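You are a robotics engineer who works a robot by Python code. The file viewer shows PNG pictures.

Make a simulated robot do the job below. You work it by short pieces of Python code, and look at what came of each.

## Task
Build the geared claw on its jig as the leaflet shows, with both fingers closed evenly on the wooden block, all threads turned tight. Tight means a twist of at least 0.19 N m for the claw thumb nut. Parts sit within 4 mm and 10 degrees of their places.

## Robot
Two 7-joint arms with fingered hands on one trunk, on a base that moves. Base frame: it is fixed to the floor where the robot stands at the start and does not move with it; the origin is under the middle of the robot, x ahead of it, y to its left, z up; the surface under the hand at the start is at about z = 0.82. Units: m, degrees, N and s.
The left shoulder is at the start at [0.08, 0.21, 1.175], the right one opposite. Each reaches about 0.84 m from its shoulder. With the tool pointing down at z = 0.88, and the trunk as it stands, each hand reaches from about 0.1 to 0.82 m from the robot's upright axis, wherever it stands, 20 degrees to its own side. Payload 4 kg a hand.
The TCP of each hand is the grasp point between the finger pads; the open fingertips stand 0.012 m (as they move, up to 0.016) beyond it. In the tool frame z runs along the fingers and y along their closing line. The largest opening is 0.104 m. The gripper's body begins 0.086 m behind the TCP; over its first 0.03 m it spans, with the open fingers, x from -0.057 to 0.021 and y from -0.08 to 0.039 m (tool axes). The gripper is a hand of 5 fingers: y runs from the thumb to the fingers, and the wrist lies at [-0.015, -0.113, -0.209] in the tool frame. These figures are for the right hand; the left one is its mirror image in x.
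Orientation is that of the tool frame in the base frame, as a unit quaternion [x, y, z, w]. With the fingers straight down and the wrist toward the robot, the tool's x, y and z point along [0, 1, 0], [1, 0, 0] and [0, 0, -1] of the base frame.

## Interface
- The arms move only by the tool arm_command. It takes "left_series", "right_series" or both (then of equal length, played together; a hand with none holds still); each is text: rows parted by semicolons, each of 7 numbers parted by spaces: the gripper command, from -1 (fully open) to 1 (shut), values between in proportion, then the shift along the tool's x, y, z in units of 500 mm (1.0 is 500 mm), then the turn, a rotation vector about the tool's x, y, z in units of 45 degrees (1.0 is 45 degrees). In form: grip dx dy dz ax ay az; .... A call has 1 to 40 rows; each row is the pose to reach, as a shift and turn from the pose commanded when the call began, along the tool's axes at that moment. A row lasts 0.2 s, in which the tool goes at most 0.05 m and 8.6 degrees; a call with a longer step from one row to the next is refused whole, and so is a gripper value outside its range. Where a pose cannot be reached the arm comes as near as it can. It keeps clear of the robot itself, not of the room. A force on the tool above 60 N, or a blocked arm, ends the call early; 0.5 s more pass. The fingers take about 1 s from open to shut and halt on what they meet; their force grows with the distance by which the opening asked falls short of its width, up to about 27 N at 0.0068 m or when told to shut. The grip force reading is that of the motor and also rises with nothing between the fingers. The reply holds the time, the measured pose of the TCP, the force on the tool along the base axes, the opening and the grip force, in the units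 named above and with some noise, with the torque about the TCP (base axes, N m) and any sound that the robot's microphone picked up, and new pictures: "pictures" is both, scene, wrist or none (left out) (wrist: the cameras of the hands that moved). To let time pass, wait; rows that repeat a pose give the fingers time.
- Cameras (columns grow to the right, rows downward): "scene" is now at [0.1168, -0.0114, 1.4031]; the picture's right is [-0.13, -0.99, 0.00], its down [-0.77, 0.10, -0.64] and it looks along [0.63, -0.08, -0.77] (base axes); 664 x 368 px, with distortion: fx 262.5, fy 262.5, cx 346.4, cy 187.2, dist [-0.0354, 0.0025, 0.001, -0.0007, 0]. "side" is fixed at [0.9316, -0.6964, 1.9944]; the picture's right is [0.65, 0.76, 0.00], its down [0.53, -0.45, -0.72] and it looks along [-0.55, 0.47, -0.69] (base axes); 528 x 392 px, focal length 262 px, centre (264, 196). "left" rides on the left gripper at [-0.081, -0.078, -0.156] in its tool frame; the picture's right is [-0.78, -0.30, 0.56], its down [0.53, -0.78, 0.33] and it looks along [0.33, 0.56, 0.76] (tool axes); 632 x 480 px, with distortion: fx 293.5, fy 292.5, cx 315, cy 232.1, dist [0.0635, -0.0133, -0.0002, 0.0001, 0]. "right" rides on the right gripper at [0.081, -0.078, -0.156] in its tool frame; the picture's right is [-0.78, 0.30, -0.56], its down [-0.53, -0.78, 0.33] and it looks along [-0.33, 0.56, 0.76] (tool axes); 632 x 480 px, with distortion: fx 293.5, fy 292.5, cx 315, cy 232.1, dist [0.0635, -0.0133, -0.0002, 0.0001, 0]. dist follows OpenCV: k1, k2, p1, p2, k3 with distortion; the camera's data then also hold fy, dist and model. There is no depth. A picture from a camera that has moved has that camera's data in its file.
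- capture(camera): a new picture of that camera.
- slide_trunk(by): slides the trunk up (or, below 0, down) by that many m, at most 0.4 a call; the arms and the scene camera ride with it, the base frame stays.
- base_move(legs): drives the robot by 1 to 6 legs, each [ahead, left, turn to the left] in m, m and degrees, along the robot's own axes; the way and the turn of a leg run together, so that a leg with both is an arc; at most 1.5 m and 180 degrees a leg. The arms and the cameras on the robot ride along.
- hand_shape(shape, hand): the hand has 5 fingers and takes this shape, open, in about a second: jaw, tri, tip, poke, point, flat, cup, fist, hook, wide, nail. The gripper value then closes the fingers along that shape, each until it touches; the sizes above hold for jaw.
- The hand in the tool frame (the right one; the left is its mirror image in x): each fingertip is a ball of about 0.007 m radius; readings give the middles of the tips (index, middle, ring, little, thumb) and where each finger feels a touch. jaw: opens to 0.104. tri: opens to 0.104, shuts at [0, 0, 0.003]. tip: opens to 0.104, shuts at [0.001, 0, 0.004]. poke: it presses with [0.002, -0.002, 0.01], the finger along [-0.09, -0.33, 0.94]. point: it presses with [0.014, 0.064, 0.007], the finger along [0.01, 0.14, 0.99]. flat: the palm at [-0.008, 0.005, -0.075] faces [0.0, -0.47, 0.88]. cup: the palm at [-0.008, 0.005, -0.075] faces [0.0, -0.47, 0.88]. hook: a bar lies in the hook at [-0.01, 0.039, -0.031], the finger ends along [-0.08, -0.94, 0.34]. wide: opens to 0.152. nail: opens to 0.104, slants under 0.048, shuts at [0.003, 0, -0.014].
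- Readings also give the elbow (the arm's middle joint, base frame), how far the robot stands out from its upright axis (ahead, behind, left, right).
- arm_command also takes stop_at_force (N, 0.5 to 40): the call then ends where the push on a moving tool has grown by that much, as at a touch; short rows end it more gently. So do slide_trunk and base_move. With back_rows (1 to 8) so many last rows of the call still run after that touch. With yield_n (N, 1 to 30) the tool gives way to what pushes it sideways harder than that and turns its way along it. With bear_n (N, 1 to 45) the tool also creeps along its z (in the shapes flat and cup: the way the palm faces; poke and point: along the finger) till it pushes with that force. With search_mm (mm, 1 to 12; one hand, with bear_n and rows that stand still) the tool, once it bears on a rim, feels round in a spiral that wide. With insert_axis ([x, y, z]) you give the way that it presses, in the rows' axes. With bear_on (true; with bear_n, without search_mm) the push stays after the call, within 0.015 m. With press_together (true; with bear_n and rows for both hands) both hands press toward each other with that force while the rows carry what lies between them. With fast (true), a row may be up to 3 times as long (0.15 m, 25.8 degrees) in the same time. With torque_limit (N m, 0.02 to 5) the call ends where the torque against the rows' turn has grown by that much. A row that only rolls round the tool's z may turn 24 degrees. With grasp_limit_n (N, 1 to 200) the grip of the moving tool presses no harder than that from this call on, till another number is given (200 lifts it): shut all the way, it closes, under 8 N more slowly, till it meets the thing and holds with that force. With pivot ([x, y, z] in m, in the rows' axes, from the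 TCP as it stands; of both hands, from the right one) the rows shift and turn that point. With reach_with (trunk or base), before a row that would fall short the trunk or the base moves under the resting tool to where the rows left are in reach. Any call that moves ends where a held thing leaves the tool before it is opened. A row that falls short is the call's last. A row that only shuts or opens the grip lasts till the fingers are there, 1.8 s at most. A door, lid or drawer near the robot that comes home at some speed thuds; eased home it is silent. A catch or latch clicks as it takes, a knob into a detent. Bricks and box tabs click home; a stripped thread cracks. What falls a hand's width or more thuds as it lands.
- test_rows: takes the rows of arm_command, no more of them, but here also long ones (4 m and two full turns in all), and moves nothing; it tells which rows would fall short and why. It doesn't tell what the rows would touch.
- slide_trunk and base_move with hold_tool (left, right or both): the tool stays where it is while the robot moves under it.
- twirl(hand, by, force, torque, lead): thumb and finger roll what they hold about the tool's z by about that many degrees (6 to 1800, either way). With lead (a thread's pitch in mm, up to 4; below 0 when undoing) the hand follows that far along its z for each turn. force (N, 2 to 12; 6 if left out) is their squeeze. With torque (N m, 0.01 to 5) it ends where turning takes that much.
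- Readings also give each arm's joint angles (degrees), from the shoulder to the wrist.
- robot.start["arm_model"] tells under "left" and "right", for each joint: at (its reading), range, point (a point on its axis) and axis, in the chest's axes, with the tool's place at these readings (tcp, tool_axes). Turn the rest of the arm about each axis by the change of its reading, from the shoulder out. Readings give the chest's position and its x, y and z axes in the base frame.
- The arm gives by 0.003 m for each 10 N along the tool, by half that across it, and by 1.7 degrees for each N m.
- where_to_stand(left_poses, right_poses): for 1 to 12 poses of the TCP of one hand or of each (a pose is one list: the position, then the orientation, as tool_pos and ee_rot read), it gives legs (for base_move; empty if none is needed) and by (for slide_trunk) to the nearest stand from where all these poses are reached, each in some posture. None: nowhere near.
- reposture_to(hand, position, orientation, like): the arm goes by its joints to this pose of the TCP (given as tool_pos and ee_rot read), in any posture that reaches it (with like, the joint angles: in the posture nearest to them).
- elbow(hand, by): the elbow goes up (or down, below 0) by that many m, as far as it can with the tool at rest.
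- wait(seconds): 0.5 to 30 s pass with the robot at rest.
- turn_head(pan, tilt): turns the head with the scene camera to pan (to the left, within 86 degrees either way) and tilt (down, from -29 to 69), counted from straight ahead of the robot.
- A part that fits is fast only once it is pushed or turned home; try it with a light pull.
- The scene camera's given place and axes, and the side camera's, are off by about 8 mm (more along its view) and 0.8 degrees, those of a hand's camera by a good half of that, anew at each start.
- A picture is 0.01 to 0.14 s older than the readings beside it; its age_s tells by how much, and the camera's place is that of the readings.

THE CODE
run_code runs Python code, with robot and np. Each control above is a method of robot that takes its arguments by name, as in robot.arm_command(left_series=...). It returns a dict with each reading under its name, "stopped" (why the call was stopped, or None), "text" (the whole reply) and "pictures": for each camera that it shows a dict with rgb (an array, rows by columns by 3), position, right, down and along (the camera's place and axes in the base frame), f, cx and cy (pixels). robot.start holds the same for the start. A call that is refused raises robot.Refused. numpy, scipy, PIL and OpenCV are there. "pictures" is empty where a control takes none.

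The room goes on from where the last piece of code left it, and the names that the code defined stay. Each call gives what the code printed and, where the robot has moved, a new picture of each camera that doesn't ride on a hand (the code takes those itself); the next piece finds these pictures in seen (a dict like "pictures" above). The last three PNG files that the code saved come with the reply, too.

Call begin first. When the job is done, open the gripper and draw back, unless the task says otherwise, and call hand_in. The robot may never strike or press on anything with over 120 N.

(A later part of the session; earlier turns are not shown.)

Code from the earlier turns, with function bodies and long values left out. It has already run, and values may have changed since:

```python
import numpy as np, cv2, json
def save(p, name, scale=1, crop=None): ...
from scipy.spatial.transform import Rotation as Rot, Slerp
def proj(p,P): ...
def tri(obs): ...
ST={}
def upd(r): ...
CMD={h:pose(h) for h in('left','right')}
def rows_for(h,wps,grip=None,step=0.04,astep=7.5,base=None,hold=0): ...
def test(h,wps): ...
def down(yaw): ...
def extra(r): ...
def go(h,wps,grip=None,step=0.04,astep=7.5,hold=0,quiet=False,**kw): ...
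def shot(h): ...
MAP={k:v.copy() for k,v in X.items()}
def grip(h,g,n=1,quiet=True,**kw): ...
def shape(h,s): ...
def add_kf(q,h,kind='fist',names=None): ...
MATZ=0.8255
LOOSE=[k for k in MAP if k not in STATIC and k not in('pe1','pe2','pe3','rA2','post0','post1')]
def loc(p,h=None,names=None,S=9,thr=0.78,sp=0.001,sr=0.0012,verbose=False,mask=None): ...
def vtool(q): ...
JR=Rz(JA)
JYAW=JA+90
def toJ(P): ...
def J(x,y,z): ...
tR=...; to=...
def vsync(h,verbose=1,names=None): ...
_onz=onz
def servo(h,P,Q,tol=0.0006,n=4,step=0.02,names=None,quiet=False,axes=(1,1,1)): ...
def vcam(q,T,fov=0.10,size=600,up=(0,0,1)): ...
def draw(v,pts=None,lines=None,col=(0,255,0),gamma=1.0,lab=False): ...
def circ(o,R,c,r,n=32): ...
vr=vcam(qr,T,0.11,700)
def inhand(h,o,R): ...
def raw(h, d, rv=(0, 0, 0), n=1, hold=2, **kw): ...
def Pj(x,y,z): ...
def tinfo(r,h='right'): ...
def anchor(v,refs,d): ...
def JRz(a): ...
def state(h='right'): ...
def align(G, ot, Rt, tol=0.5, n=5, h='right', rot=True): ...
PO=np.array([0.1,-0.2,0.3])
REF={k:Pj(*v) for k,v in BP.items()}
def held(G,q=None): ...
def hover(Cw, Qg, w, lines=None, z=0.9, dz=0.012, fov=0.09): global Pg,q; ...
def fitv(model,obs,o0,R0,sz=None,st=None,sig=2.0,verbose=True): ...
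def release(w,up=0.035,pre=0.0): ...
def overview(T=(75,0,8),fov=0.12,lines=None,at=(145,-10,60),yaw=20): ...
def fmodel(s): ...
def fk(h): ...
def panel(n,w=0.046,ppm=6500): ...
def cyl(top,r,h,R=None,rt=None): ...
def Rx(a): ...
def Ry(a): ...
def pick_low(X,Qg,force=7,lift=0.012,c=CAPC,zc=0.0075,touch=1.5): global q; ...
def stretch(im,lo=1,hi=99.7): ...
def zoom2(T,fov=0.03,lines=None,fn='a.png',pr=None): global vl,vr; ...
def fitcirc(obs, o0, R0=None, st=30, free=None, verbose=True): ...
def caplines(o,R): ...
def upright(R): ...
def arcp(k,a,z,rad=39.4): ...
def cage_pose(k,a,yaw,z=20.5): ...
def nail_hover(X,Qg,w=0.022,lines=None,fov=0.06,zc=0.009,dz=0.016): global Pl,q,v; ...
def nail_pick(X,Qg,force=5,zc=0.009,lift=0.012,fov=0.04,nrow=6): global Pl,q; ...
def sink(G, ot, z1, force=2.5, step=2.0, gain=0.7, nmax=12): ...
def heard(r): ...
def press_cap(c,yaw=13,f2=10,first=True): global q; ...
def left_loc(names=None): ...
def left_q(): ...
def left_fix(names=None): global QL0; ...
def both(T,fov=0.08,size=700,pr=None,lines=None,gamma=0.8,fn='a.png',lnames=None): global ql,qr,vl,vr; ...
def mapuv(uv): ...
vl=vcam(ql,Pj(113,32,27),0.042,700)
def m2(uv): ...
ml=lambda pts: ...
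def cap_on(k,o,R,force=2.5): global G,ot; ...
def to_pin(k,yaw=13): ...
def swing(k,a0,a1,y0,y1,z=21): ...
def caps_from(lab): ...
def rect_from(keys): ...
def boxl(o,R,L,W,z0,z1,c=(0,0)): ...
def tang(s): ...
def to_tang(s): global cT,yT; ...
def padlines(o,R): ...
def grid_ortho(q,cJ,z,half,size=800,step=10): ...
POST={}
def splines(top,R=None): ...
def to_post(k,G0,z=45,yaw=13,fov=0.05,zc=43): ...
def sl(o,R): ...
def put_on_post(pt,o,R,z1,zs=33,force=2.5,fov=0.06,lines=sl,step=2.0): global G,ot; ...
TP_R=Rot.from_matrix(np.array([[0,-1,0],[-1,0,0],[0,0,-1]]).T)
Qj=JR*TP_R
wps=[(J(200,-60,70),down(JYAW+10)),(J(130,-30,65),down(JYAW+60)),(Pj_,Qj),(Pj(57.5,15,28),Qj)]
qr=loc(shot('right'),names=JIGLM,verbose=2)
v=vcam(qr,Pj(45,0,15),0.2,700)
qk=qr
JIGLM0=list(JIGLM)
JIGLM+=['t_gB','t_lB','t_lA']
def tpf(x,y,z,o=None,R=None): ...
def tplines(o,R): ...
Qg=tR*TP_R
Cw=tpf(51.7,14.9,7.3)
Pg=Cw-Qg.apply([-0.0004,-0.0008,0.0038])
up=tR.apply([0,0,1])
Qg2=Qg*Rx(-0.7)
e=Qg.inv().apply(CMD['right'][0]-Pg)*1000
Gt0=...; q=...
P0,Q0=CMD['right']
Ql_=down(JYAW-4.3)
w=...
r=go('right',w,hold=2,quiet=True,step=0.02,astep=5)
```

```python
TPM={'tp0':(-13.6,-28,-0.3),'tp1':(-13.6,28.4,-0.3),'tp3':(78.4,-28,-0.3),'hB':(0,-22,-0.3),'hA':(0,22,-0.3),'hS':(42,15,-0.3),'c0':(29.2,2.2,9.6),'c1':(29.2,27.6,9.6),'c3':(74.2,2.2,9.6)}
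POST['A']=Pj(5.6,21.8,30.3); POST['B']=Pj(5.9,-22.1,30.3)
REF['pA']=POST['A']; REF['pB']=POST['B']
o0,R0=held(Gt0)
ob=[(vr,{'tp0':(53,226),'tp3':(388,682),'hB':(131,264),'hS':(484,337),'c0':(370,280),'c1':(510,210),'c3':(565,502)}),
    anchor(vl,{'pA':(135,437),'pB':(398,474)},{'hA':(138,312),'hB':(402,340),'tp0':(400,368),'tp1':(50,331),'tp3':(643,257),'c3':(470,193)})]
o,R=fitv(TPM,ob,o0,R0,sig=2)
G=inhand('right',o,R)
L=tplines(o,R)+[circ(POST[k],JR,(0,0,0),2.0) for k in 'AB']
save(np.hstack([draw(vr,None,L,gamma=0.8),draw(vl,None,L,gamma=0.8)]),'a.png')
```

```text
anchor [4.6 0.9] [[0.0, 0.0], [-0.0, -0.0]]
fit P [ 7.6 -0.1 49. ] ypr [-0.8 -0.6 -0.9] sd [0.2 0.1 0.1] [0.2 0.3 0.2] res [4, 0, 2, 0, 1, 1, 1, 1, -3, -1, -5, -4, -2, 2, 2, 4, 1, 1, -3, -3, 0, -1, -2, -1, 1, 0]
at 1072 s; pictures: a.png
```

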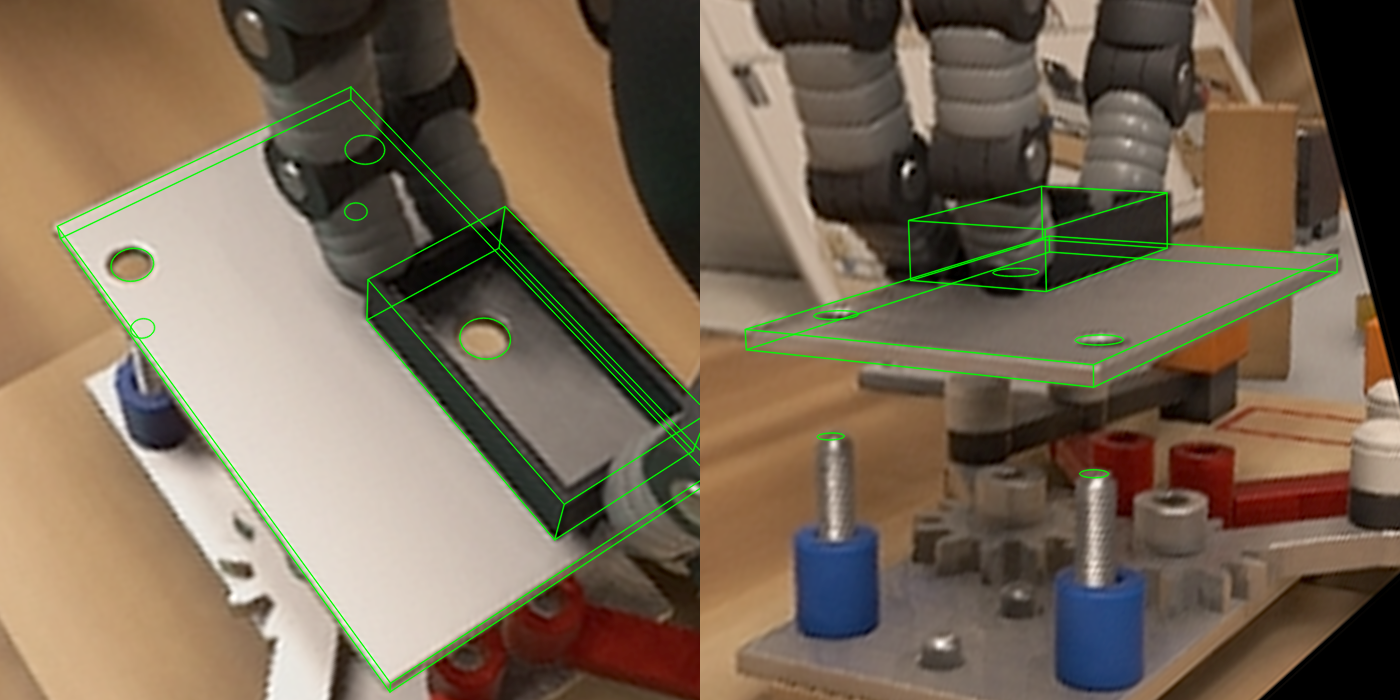

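```python
ot=Pj(5.75,-0.15,36); Rt=JRz(0.3)
q,e=align(G,ot+[0,0,0.002],Rt,tol=1.0,n=3)
q,e=align(G,ot,Rt,tol=0.5,n=5,rot=False)
both(Pj(6,0,30),0.07); CMD['right']=vtool(qr)
L=tplines(*held(G))+[circ(POST[k],JR,(0,0,0),2.0) for k in 'AB']
save(np.hstack([draw(vr,None,L,gamma=0.8),draw(vl,gamma=0.8)]),'a.png'); print(tinfo(ST))
```

```text
align [ 1.9  0.  11. ] [-0.9 -0.6 -1.1] 8
  align [-1.4  1.   0.5] [-0.1 -0.2  0.1] 6
  align [0.8 0.1 0.2] [ 0.1 -0.2  0.1] 8
  align [0.8 0.1 2.2] [ 0.1 -0.2  0.1] 8
  align [-0.2 -0.1  0.3] [-0.  -0.2  0.1] 6
right n=6 med=0.13 d=[-0.5  1.1 -0.4] [-0.01 -0.    0.01] 
left fixed: n=2 med err [0.02 0.05]
tool J [55.1 14.4 47.5]
open 39.1 gf 14.2 tips [[7.8, 27.2, 4.7], [-8.5, 27.0, 4.4], [0.0, -28.4, 2.8]] touch ['right_touch: [[0.0083, 0.0219, 0.0046], [-0.0085, 0.0223, 0.0031], -, -, [-0.0006, -0.024, 0.0027]]']
at 1075 s; pictures: scene, side, a.png
```

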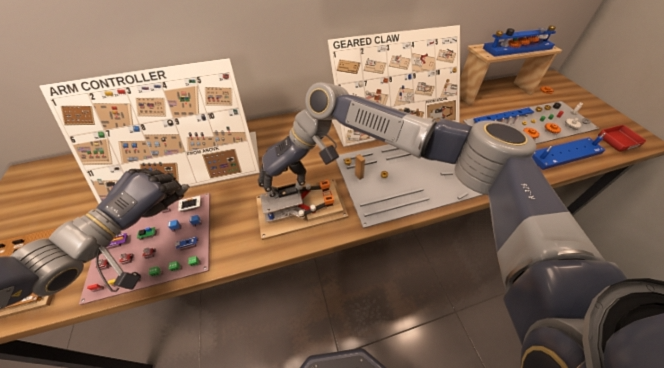

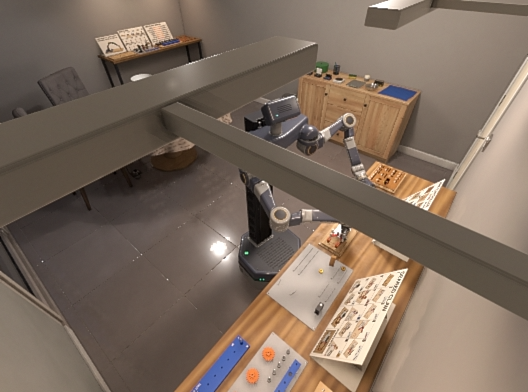

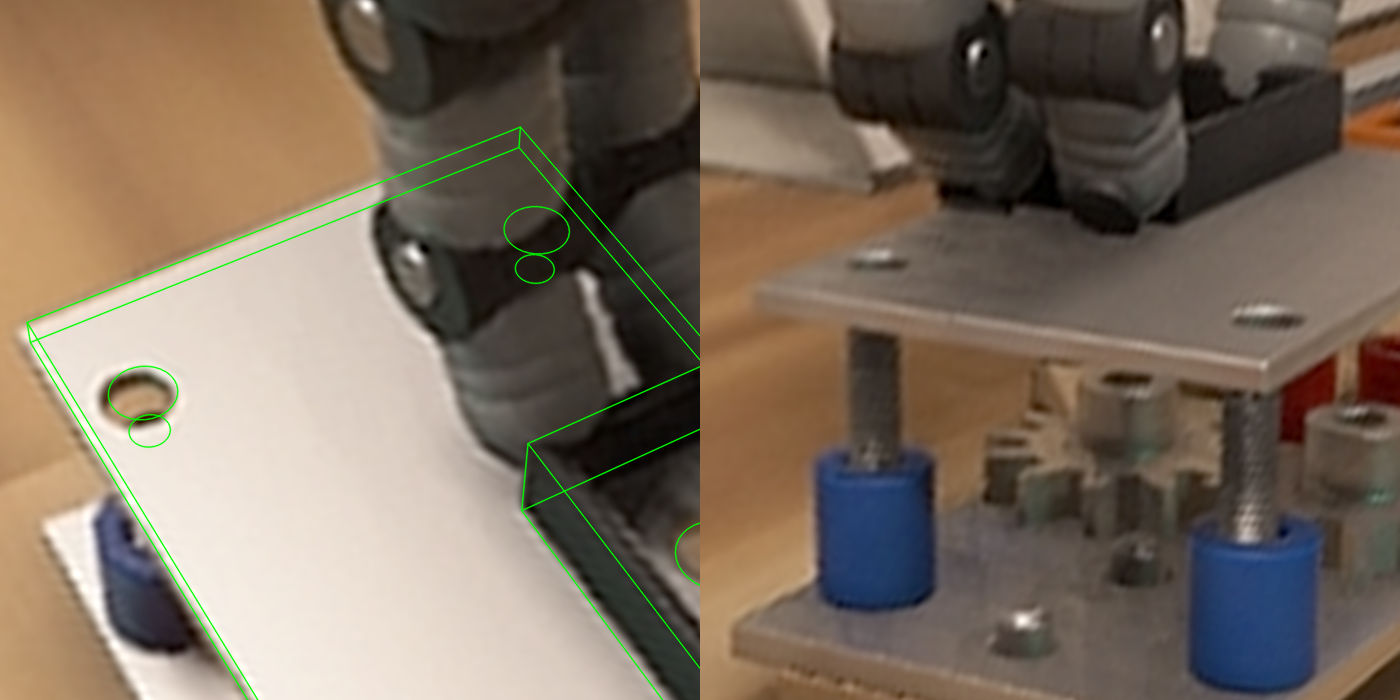

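```python
pa=proj(vl,POST['A']-[0,0,0.008]); pb=proj(vl,POST['B']-[0,0,0.008]); print(pa,pb)
dx=np.mean([173-pa[0],550-pb[0]]); print(173-pa[0],550-pb[0])
sh=lambda d:{k:np.array(u,float)-[dx,1.0] for k,u in d.items()}
o0,R0=held(G)
ob=[(vr,{'tp0':(18,328),'hB':(136,400)}),(vl,sh({'hA':(178,260),'hB':(567,316),'tp0':(565,360),'tp1':(55,290),'c3':(640,72)}))]
v2=vcam(qr,Pj(40,0,36),0.11,700); save(np.hstack([draw(v2,None,tplines(o0,R0),gamma=0.8),draw(vl,None,tplines(o0,R0),gamma=0.8)]),'a.png')
o,R=fitv(TPM,ob,o0,R0,sig=2)
```

```text
[168.5721 393.3753] [546.1358 458.0829]
4.427872690541022 3.8642066869035716
fit P [ 6.  -1.3 36.8] ypr [ 1.7 -0.5 -0.2] sd [0.1 0.1 0.1] [0.2 0.3 0.2] res [0, 2, 0, -1, 0, 5, 1, 0, 1, -1, -5, -2, 2, -1]
at 1075 s; pictures: a.png
```

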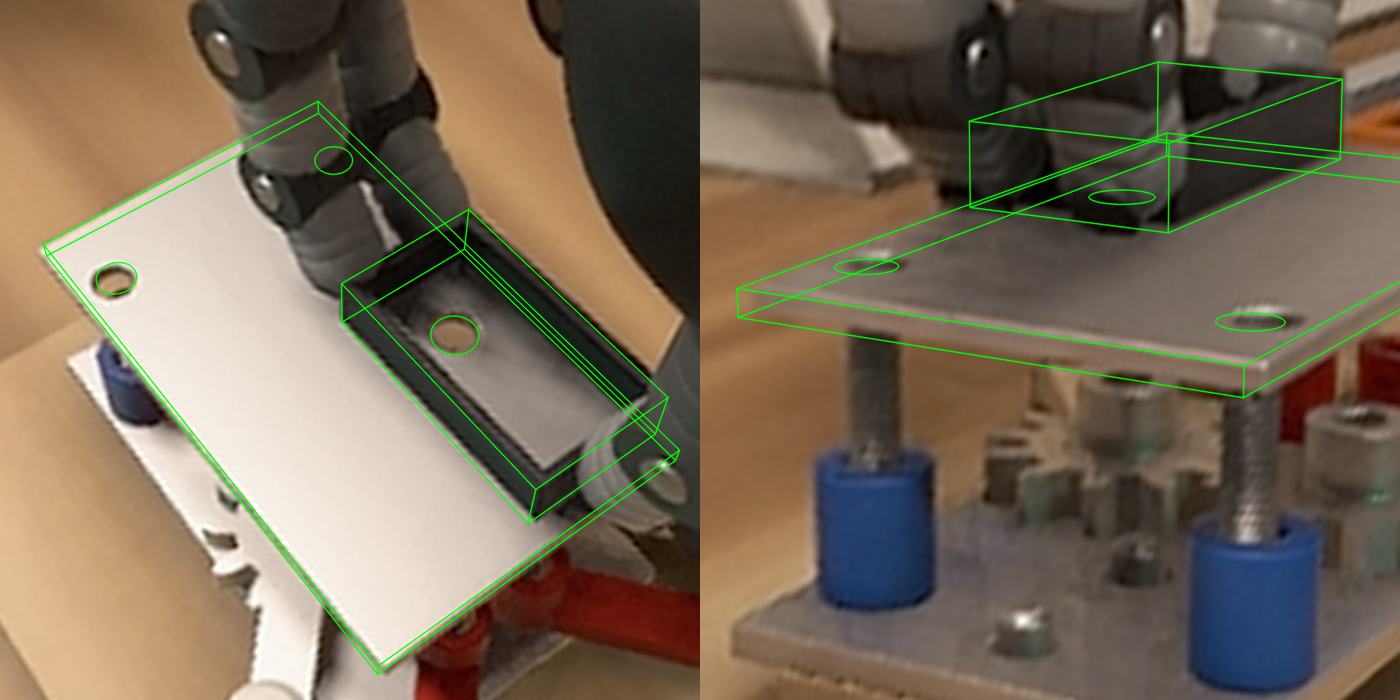

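```python
ob.append((v2,{'tp3':(385,668),'hS':(454,337),'c0':(342,285),'c3':(541,488)}))
o,R=fitv(TPM,ob,o0,R0,sig=2); G=inhand('right',o,R)
q,e=align(G,ot,Rt,tol=0.6,n=2)
q,e=align(G,ot-[0,0,0.001],Rt,tol=0.5,n=5,rot=False)
both(Pj(6,0,30),0.07); CMD['right']=vtool(qr)
L=tplines(*held(G))+[circ(POST[k],JR,(0,0,0),2.0) for k in 'AB']
save(np.hstack([draw(vr,None,L,gamma=0.8),draw(vl,gamma=0.8)]),'a.png'); print(tinfo(ST))
```

```text
fit P [ 6.1 -1.3 36.7] ypr [ 1.5 -0.4 -0.4] sd [0.1 0.1 0.1] [0.2 0.3 0.1] res [1, 2, 1, 0, 1, 6, 1, 0, 0, -1, -3, -2, 4, 1, 1, -1, 1, -2, -1, -1, -1, -1]
  align [ 0.4 -1.2  0.7] [-0.4 -0.4  1.2] 6
  align [-0.2 -0.5  0. ] [-0.2  0.   0.2] 6
  align [-0.2 -0.5  1. ] [-0.2 -0.   0.2] 6
  align [-0.1  0.6  0.2] [-0.3  0.   0.1] 6
  align [ 0.5 -0.6  0.3] [-0.3 -0.   0.2] 6
  align [ 0.4 -0.6 -0.6] [-0.2  0.   0.1] 6
  align [-0.6  0.6 -0.6] [-0.3 -0.1  0.1] 6
  align [ 1.2 -0.   1.7] [-0.3  0.   0.1] 8
right n=8 med=0.70 d=[-2.1  1.1 -0.2] [-0.03  0.   -0.03] 
left fixed: n=2 med err [0.02 0.09]
tool J [56.3 14.6 47.1]
open 39.2 gf 14.1 tips [[7.8, 27.2, 4.7], [-8.5, 27.0, 4.4], [0.1, -28.7, 3.4]] touch ['right_touch: [[0.0078, 0.0218, 0.0038], [-0.0095, 0.0226, 0.0035], -, -, [-0.0001, -0.0241, 0.0034]]']
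at 1079 s; pictures: scene, side, a.png
```

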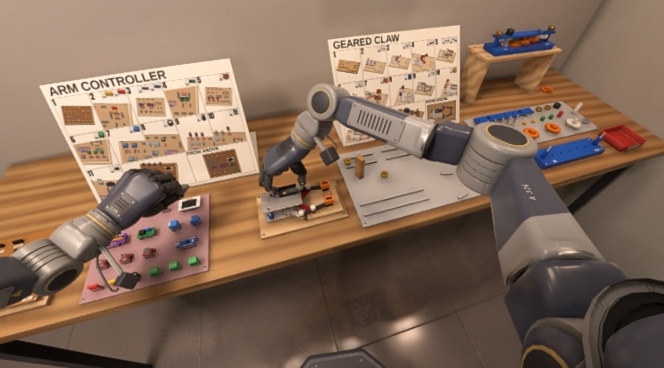

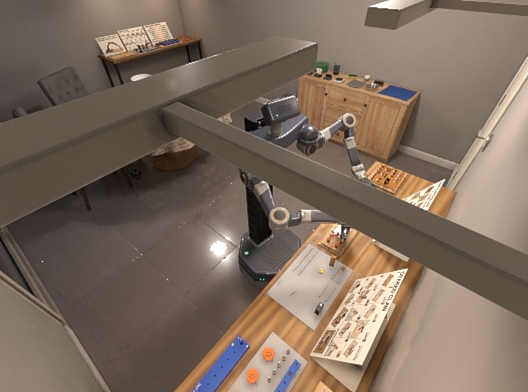

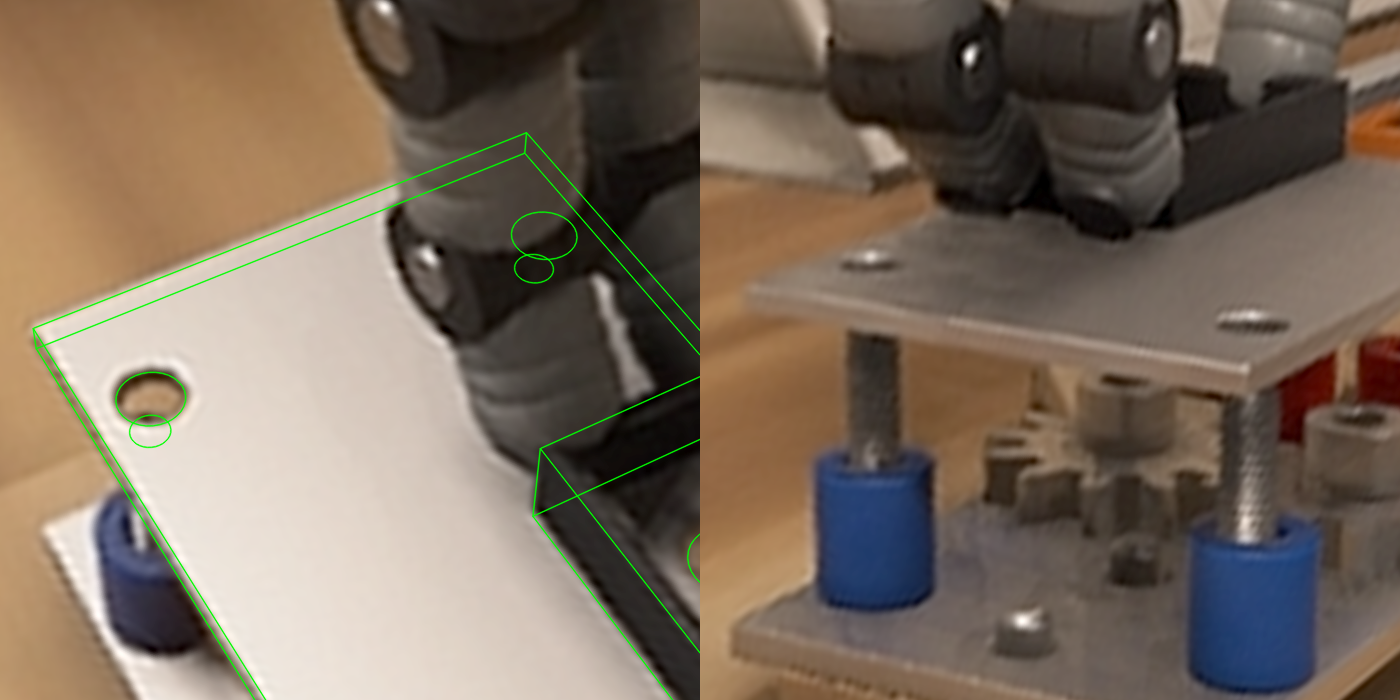

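```python
qq=loc(shot('right'),names=JIGLM,verbose=2)
for nm in (['jNL','pl3','rr0','rr1','rr2','rr3','jcNL','t_gB','t_lB','t_lA'],['jNL','pl3','t_gB','t_lB','t_lA','jcNL']):
    qq=loc(shot('right'),names=nm,verbose=2); print(toJ(held(G,qq)[0])-PO)
```

```text
right n=8 med=0.70 d=[-2.1  1.1 -0.2] [-0.03  0.   -0.03] {'jNL': 0.3, 'pl3': 0.0, 'rr0': 0.7, 'rr2': 0.7, 'rr3': 1.5, 'jcNL': 0.2, 't_gB': 1.1, 't_lB': 0.7}
right n=8 med=0.70 d=[-2.1  1.1 -0.2] [-0.03  0.   -0.03] {'jNL': 0.3, 'pl3': 0.0, 'rr0': 0.7, 'rr2': 0.7, 'rr3': 1.5, 'jcNL': 0.2, 't_gB': 1.1, 't_lB': 0.7}
[ 6.9673 -0.1685 36.6381]
right n=5 med=0.26 d=[-1.9  1.3 -0.8] [-0.02  0.01  0.01] {'jNL': 0.2, 'pl3': 0.3, 't_gB': 0.9, 't_lB': 0.3, 'jcNL': 0.1}
[ 6.689  -0.0612 36.1069]
at 1079 s; pictures: none, as the robot has not moved
```

```python
JIGLM[:]=['jNL','pl3','t_gB','t_lB','jcNL']
ot=Pj(5.65,-0.3,35)
q,e=align(G,ot,Rt,tol=0.5,n=5,rot=False)
ok=sink(G,ot,28,force=2.5,step=1.8)
JIGLM[:]=JIGLM0
both(Pj(6,0,25),0.07); 
JIGLM[:]=['jNL','pl3','t_gB','t_lB','jcNL']; q,(Pv,Qv)=state(); CMD['right']=(Pv,Qv)
```

```text
align [1.1 0.2 1.1] [-0.3  0.1  0.1] 5
  align [-0.4 -0.4  0. ] [-0.3 -0.   0.1] 5
  align [-0.2  0.4  0.4] [-0.3  0.   0.2] 5
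  sink [-0.2  0.4] 35.4 [ 0.1  0.1 -0.6] []
  sink [ 0.7 -0.5] 33.2 [ 0.6  0.4 -1.1] []
  sink [-0.5  0.3] 32.1 [-0.6 -0.3  0.1] []
  sink [-0.3  1.3] 30.1 [1.  1.7 0.1] []
  sink [-0.2 -0.8] 27.8 done
right n=4 med=0.18 d=[-0.3  0.4 -1.2] [-0.02 -0.01  0.04] 
left fixed: n=2 med err [0.01 0.04]
tool J [55.  13.7 38.4]
at 1086 s; pictures: scene, side, a.png
```

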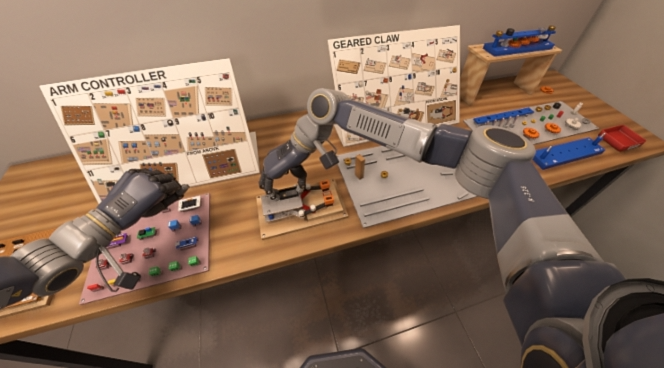

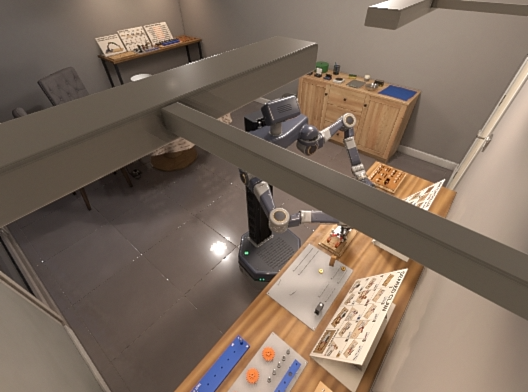

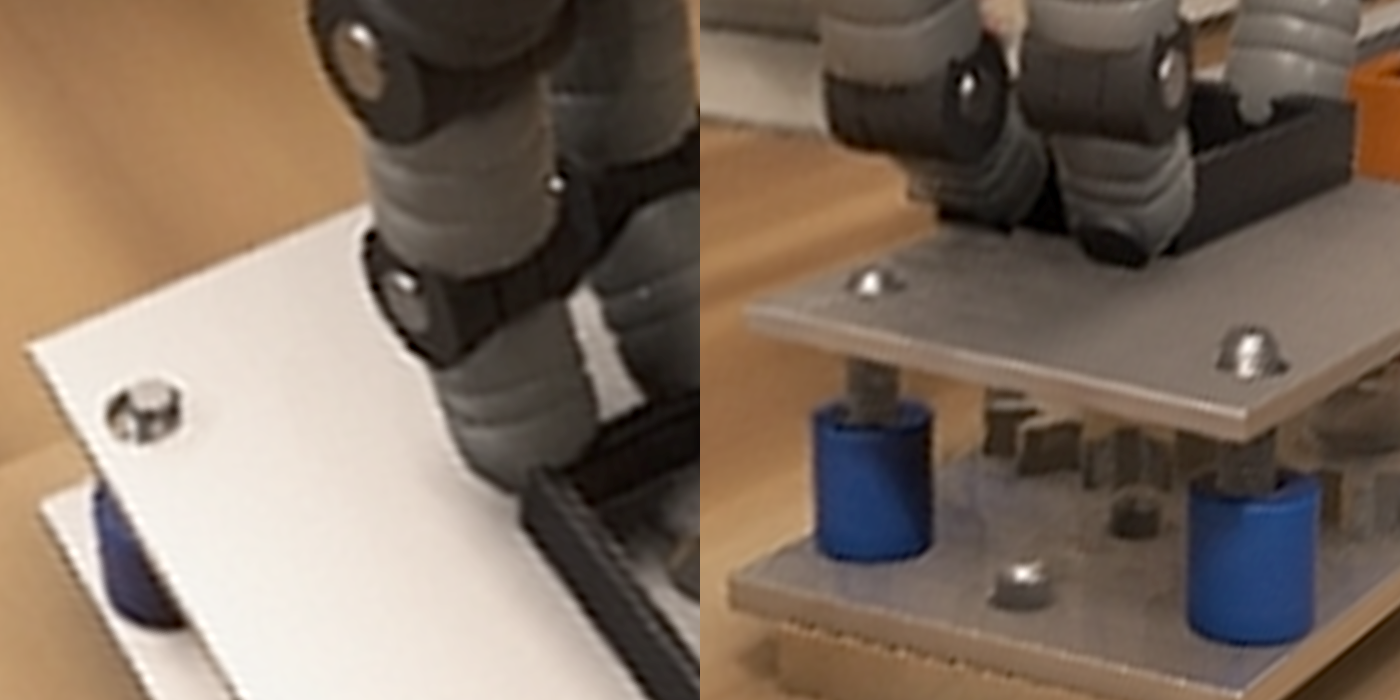

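```python
ok=sink(G,ot+JR.apply([0,0.0002,0]),17.3,force=3,step=3,gain=0.5)
JIGLM[:]=JIGLM0
both(Pj(25,0,18),0.10); print(tinfo(ST))
```

```text
sink [-0.2 -1. ] 27.8 [-0.1 -0.3  0.6] []
  sink [ 0.6 -0.5] 24.6 [ 1.1  0.  -0.6] []
  sink [-0.2 -0. ] 21.9 [ 0.1 -0.6 -0.5] []
  sink [0.8 0.2] 18.0 [ 0.2 -0.1  0.1] []
  sink [ 0.2 -0.5] 18.3 [ 1.5 -0.2  0.7] []
  sink [-0.2 -0. ] 17.9 [1.3 0.3 2.3] []
  sink [-0.3 -0.1] 17.5 done
right n=4 med=0.14 d=[-1.4  1.1  0. ] [0.01 0.01 0.04] 
left fixed: n=2 med err [-0.    0.11]
tool J [54.7 14.5 28.1]
open 40.1 gf 14.0 tips [[7.9, 27.4, 4.5], [-9.1, 26.3, 3.8], [0.1, -28.7, 3.4]] touch ['right_touch: [[0.0105, 0.0243, 0.0057], [-0.0096, 0.0222, 0.0035], -, -, [0.0008, -0.024, 0.0029]]']
at 1094 s; pictures: scene, side, a.png
```

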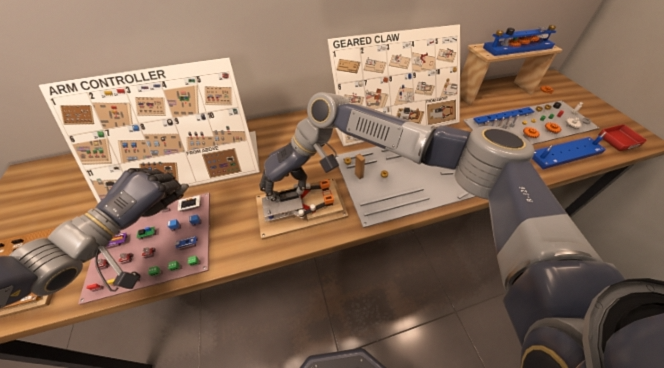

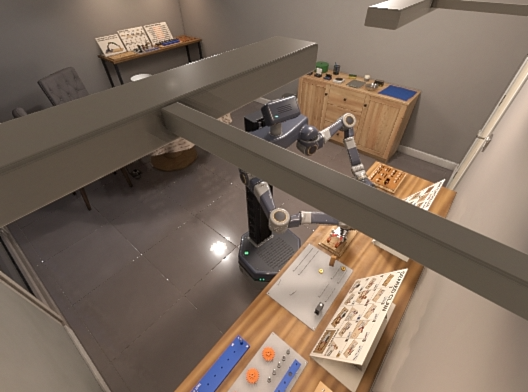

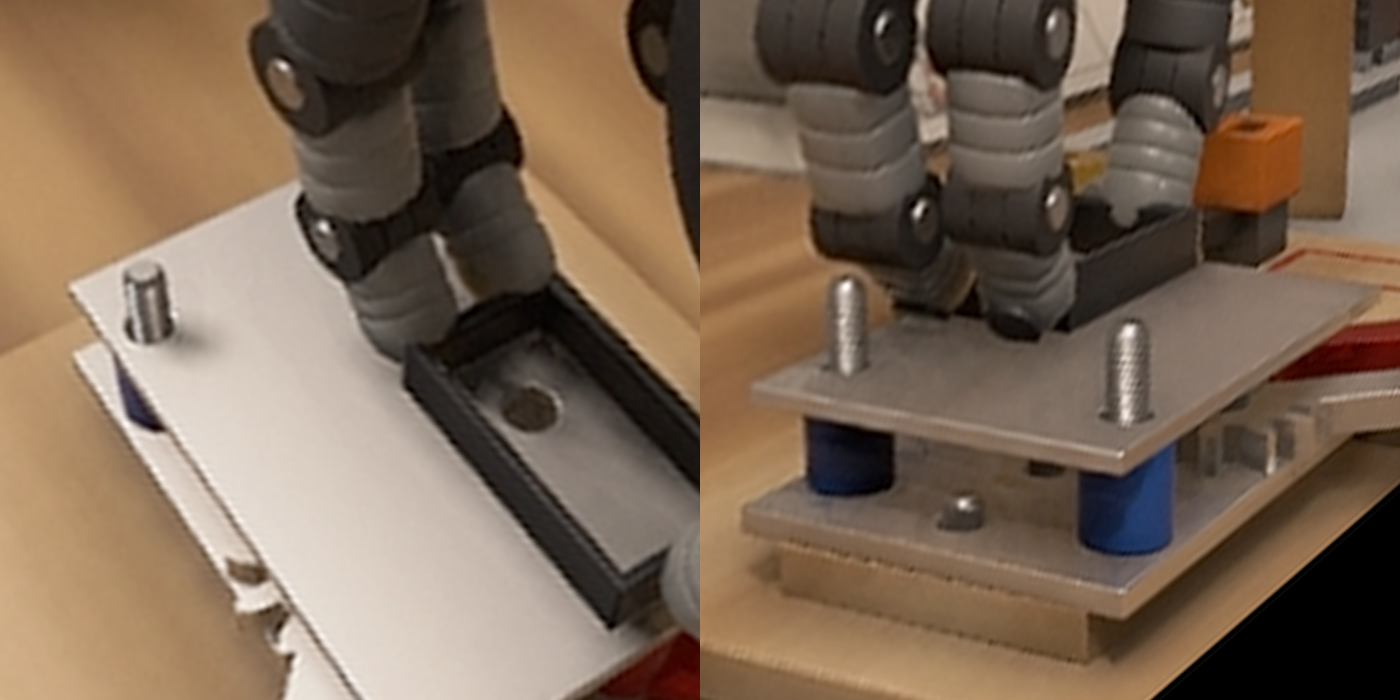

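```python
release(0.053,up=0.045,pre=0.0008)
r=go('right',[(Pj(110,0,85),down(JYAW+50))],hold=0,quiet=True,step=0.03,astep=6)
overview(T=(45,0,18),fov=0.13,at=(115,10,85),yaw=13)
```

```text
open 53.5 gf 0.1 tips [[9.3, 34.1, 4.4], [-9.1, 33.7, 4.4], [0.7, -35.1, 2.2]] touch ['right_touch: [-, [-0.0076, 0.0487, 0.0001], -, -, -]'] [0.18, -0.36, 1.58]
right n=10 med=0.22 d=[ 0.6 -0.7 -1.6] [ 0.02 -0.04  0.01] 
left fixed: n=13 med err [-0.01  0.01]
tool J [115.3  11.3  83.8]
at 1102 s; pictures: scene, side, a.png
```

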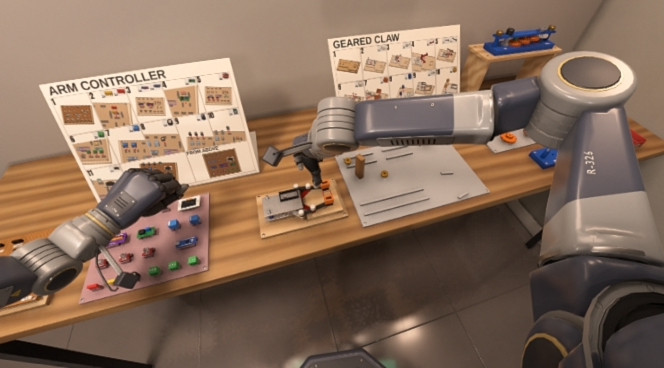

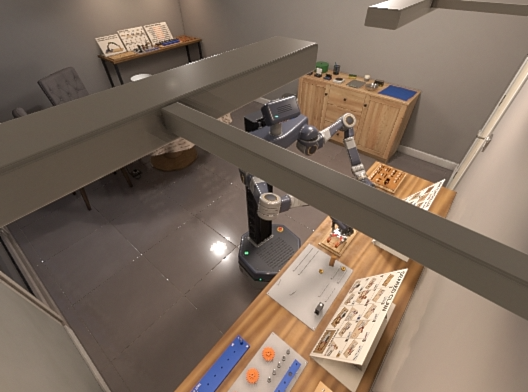

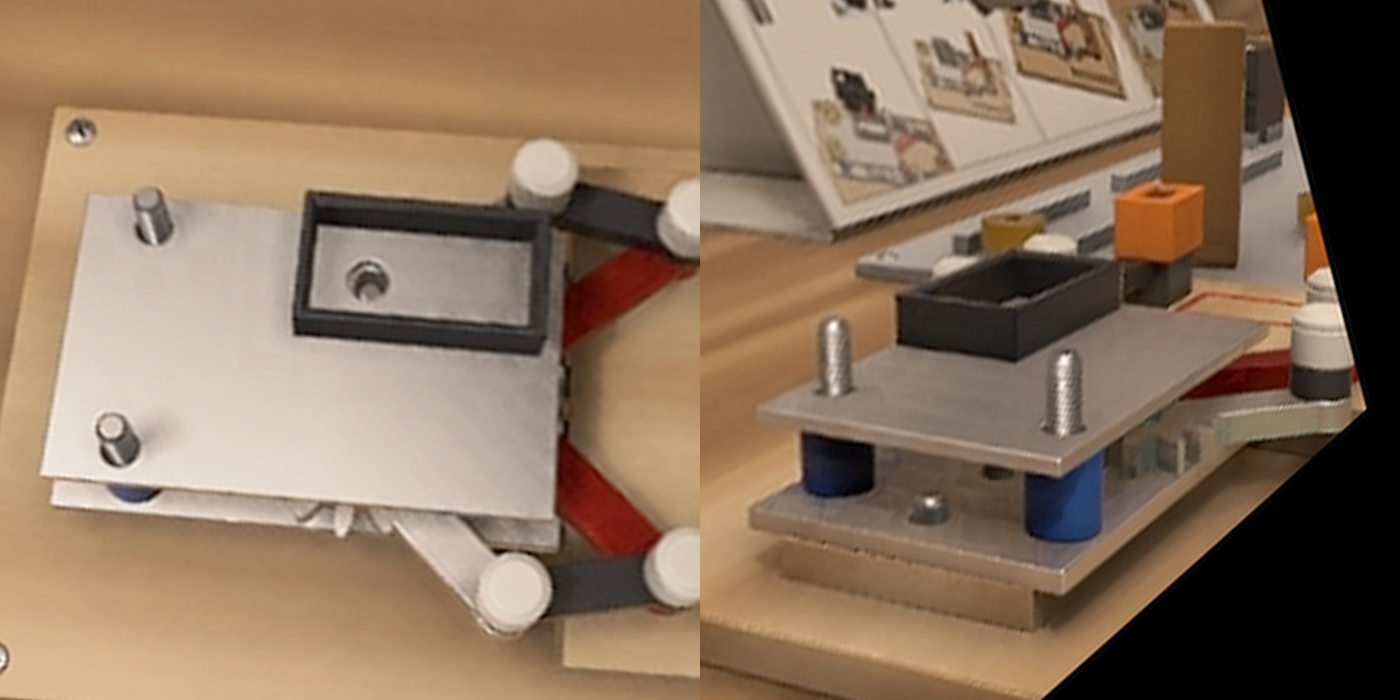

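```python
ob=[(vr,{'tp0':(39,474),'tp1':(91,195),'tp3':(557,520),'hS':(367,281),'c0':(294,315),'c1':(303,190),'c3':(546,331)}),
    (vl,{'tp0':(359,460),'tp1':(57,407),'tp3':(568,325),'c0':(318,314),'c1':(196,297),'c3':(420,259),'hA':(133,393),'hB':(364,430)})]
oP,RP=fitv(TPM,ob,Pj(5.75,0,18),JR,sig=2)
print('shaft hole',toJ(oP+RP.apply([0.042,0.015,0]))-PO)
for k,(a,b) in {'A':((148,197),(834,320)),'B':((112,425),(1067,353))}.items():
    X_,e=tri([(vr,a),(vl,np.array(b)-[700,0])]); print(k,toJ(X_)-PO,e)
v=vcam(qr,Pj(48,15,16),0.025,700); v['rgb']=stretch(v['rgb'])
L=[circ(oP,RP,(42,15,-0.3),3.8),circ(Pj(0,0,0),JR,(48,15.3,14),3.2),circ(Pj(0,0,0),JR,(48,15.3,11.2),2.0)]
save(np.hstack([draw(v),draw(v,None,L)]),'a.png')
```

```text
fit P [ 5.4 -0.2 17.9] ypr [-0.1  0.3 -0.1] sd [0.2 0.1 0.2] [0.3 0.3 0.2] res [3, 2, -2, 0, -2, -2, 2, -1, 0, 3, 4, 2, -2, 7, 0, 0, -2, 1, -1, -3, -2, -3, -1, -1, 0, 3, 0, -1, 0, -1]
shaft hole [47.3948 14.6841 17.656 ]
A [ 6.1386 21.9801 30.3026] [array([0.7, 2. ]), array([-2.1, -1.1])]
B [  5.8528 -21.9439  30.3017] [array([0.8, 3. ]), array([-3.2, -1.2])]
at 1102 s; pictures: a.png
```

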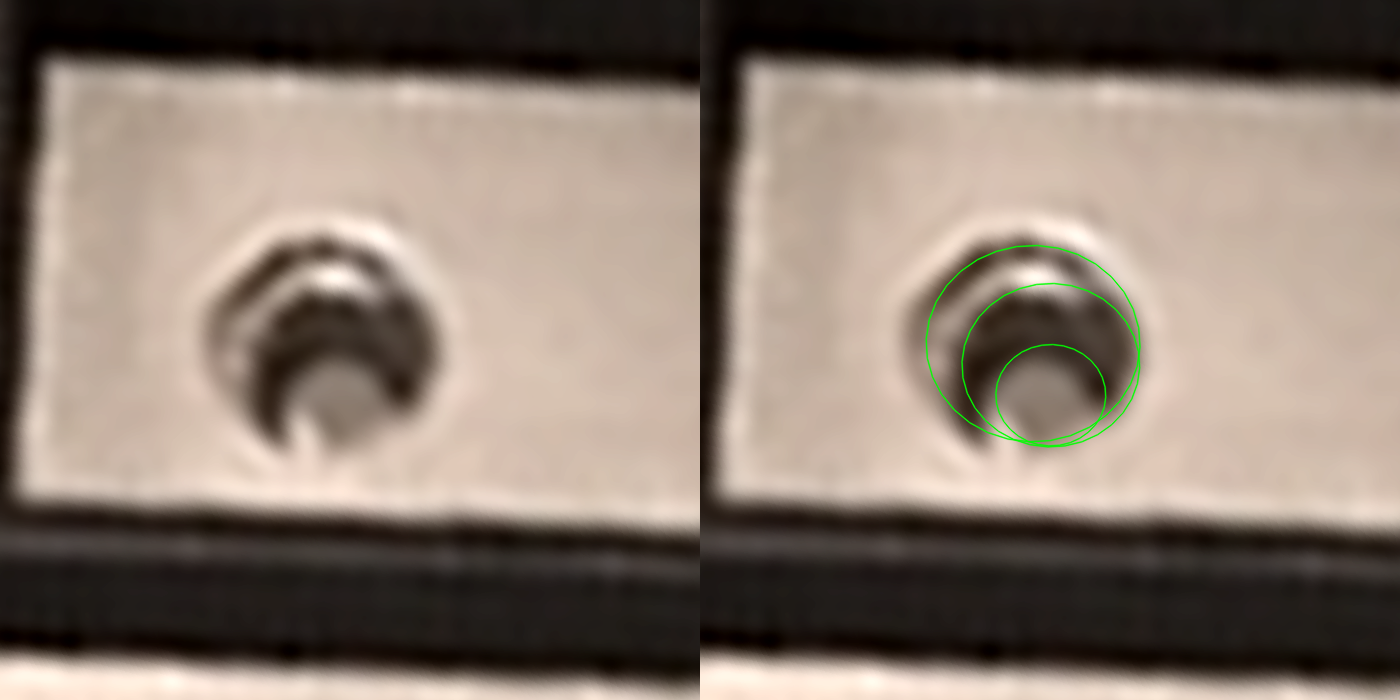

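```python
POST['A']=Pj(6.0,21.9,30.3); POST['B']=Pj(5.9,-22.0,30.3)
add_kf(qr,'right','open')
shape('right','tip')
LOOSE.remove('nut1'); X=MAP['nut1']; print(X,toJ(MAP['nut2']))
PC=np.array([0.0003,-0.0010,0.0026])
Qg=down(10); Cw=np.r_[X[:2],MATZ+0.0095]
def nutl(top,R=None): return cyl(top,10.5,10.3,R)+[circ(np.array(top),R or Rot.identity(),(0,0,0),2.7)]
hover(Cw,Qg,0.031,nutl(X),z=0.925,dz=0.016,fov=0.07)
```

```text
[ 0.5858 -0.0435  0.8379] [241.7286 113.0843  -3.2227]
right n=18 med=0.21 d=[-0.6  0.6 -0.5] [0.01 0.02 0.01] 
  servo [-0.7  0.3 -0.9] [0.02 0.29 0.01] n=19 med=0.37 d=[ 0.   0.2 -0.8] [-0.05  0.03 -0.07]
  servo [ 0.3 -0.2  1.3] [-0.11 -0.06  0.01] n=18 med=0.21 d=[-0.4  0.8 -0.6] [-0.01  0.02 -0.04]
  servo [0.4 0.9 0.4] [-0.14 -0.08 -0.01] n=18 med=0.25 d=[ 1.3  0.5 -0.1] [-0.01  0.01 -0.02]
open 33.1 gf 0.0 tips [[0.2, 23.3, 3.9], [-9.1, -4.0, -46.9], [-0.9, -22.4, 3.2]] touch []
at 1112 s; pictures: scene, side, a.png
```

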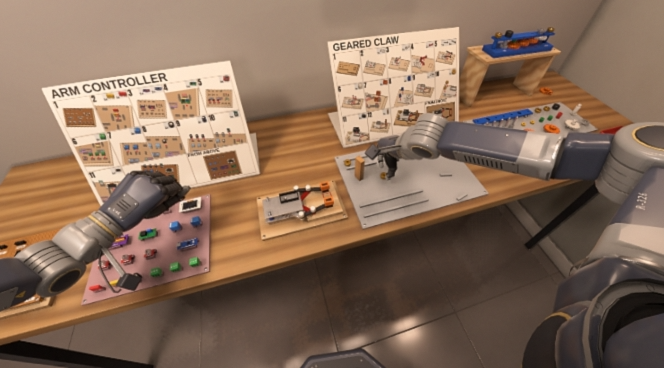

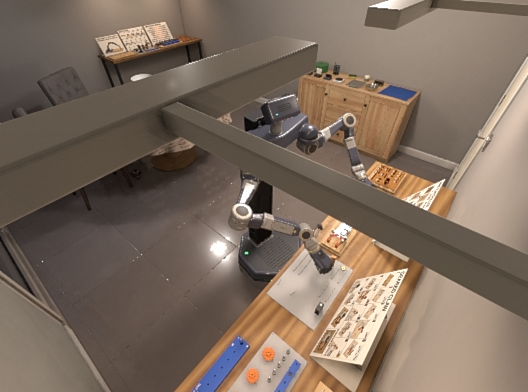

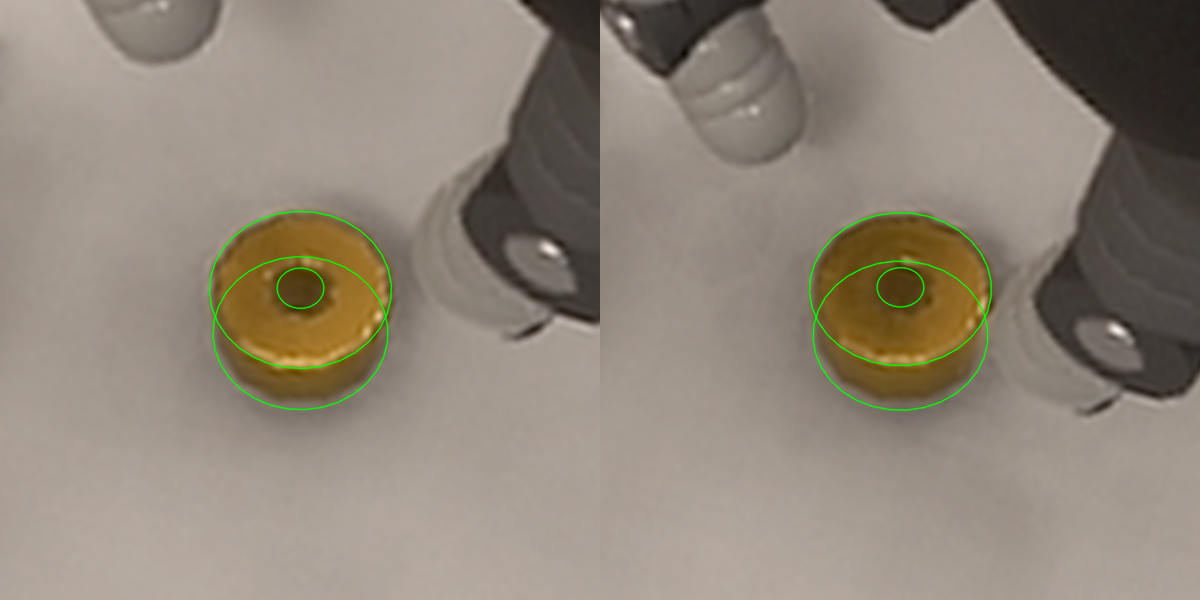

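```python
def nut_pick(X,Qg):
    global q,Gn0
    q=servo('right',Pg+[0,0,0.003],Qg,tol=0.0006,n=3,axes=(1,1,0.4),step=0.004,quiet=True)
    r=raw('right',np.array([0,0,-0.005]),n=10,hold=0,stop_at_force=2); print(r['stopped'] and 'stop',r['right_force'],tinfo(r))
    q=vsync('right',verbose=0); e=Qg.inv().apply(CMD['right'][0]-Pg)*1000; print('off',e)
    if e[2]<-1.2: print('TOO HIGH'); return False
    Gn0=inhand('right',np.r_[X[:2],X[2]-0.0124],JR)
    r=grip('right',1,3,grasp_limit_n=8); print(tinfo(r))
    q=vsync('right',verbose=0); i1=draw(vcam(q,X,0.05,600))
    r=raw('right',np.array([0,0,0.014]),n=5); print(tinfo(r),r['stopped'])
    q=vsync('right',verbose=0); i2=draw(vcam(q,X+[0,0,0.014],0.05,600)); save(np.hstack([i1,i2]),'b.png')
    return r['stopped'] is None
ok=nut_pick(X,Qg)
if ok: to_post('A',Gn0,z=44,fov=0.05,zc=42)
```

```text
None [0.2, -0.4, 1.3] open 33.2 gf 0.1 tips [[0.2, 23.3, 3.9], [-9.1, -4.0, -46.9], [-0.9, -22.4, 3.2]] touch ['right_touch: [-, -, -, -, [0.0024, -0.0261, 0.0125]]']
off [-0.81    0.4265  1.1136]
open 18.5 gf 5.4 tips [[0.0, 16.5, 3.7], [-8.8, -4.4, -48.5], [-0.4, -16.7, 3.9]] touch ['right_touch: [[0.0021, 0.016, 0.0085], -, -, -, [0.0024, -0.0102, 0.0025]]']
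open 18.6 gf 4.0 tips [[0.6, 16.1, 3.6], [-7.7, -2.7, -54.7], [0.6, -15.9, 3.1]] touch ['right_touch: [[0.0011, 0.011, 0.0038], -, -, -, [0.0027, -0.0103, 0.0028]]'] None
open 18.4 gf 3.3 tips [[1.1, 16.2, 4.3], [-7.7, -2.7, -54.7], [0.6, -15.9, 3.1]] touch ['right_touch: [[0.0025, 0.0116, 0.0042], -, -, -, [0.0025, -0.0101, 0.0032]]']
right n=4 med=0.24 d=[-0.3  0.4 -0.1] [0.01 0.01 0.02] 
left fixed: n=5 med err [0.1  0.01]
tool J [ 7.8 24.8 55.2]
at 1123 s; pictures: scene, side, b.png, a.png
```

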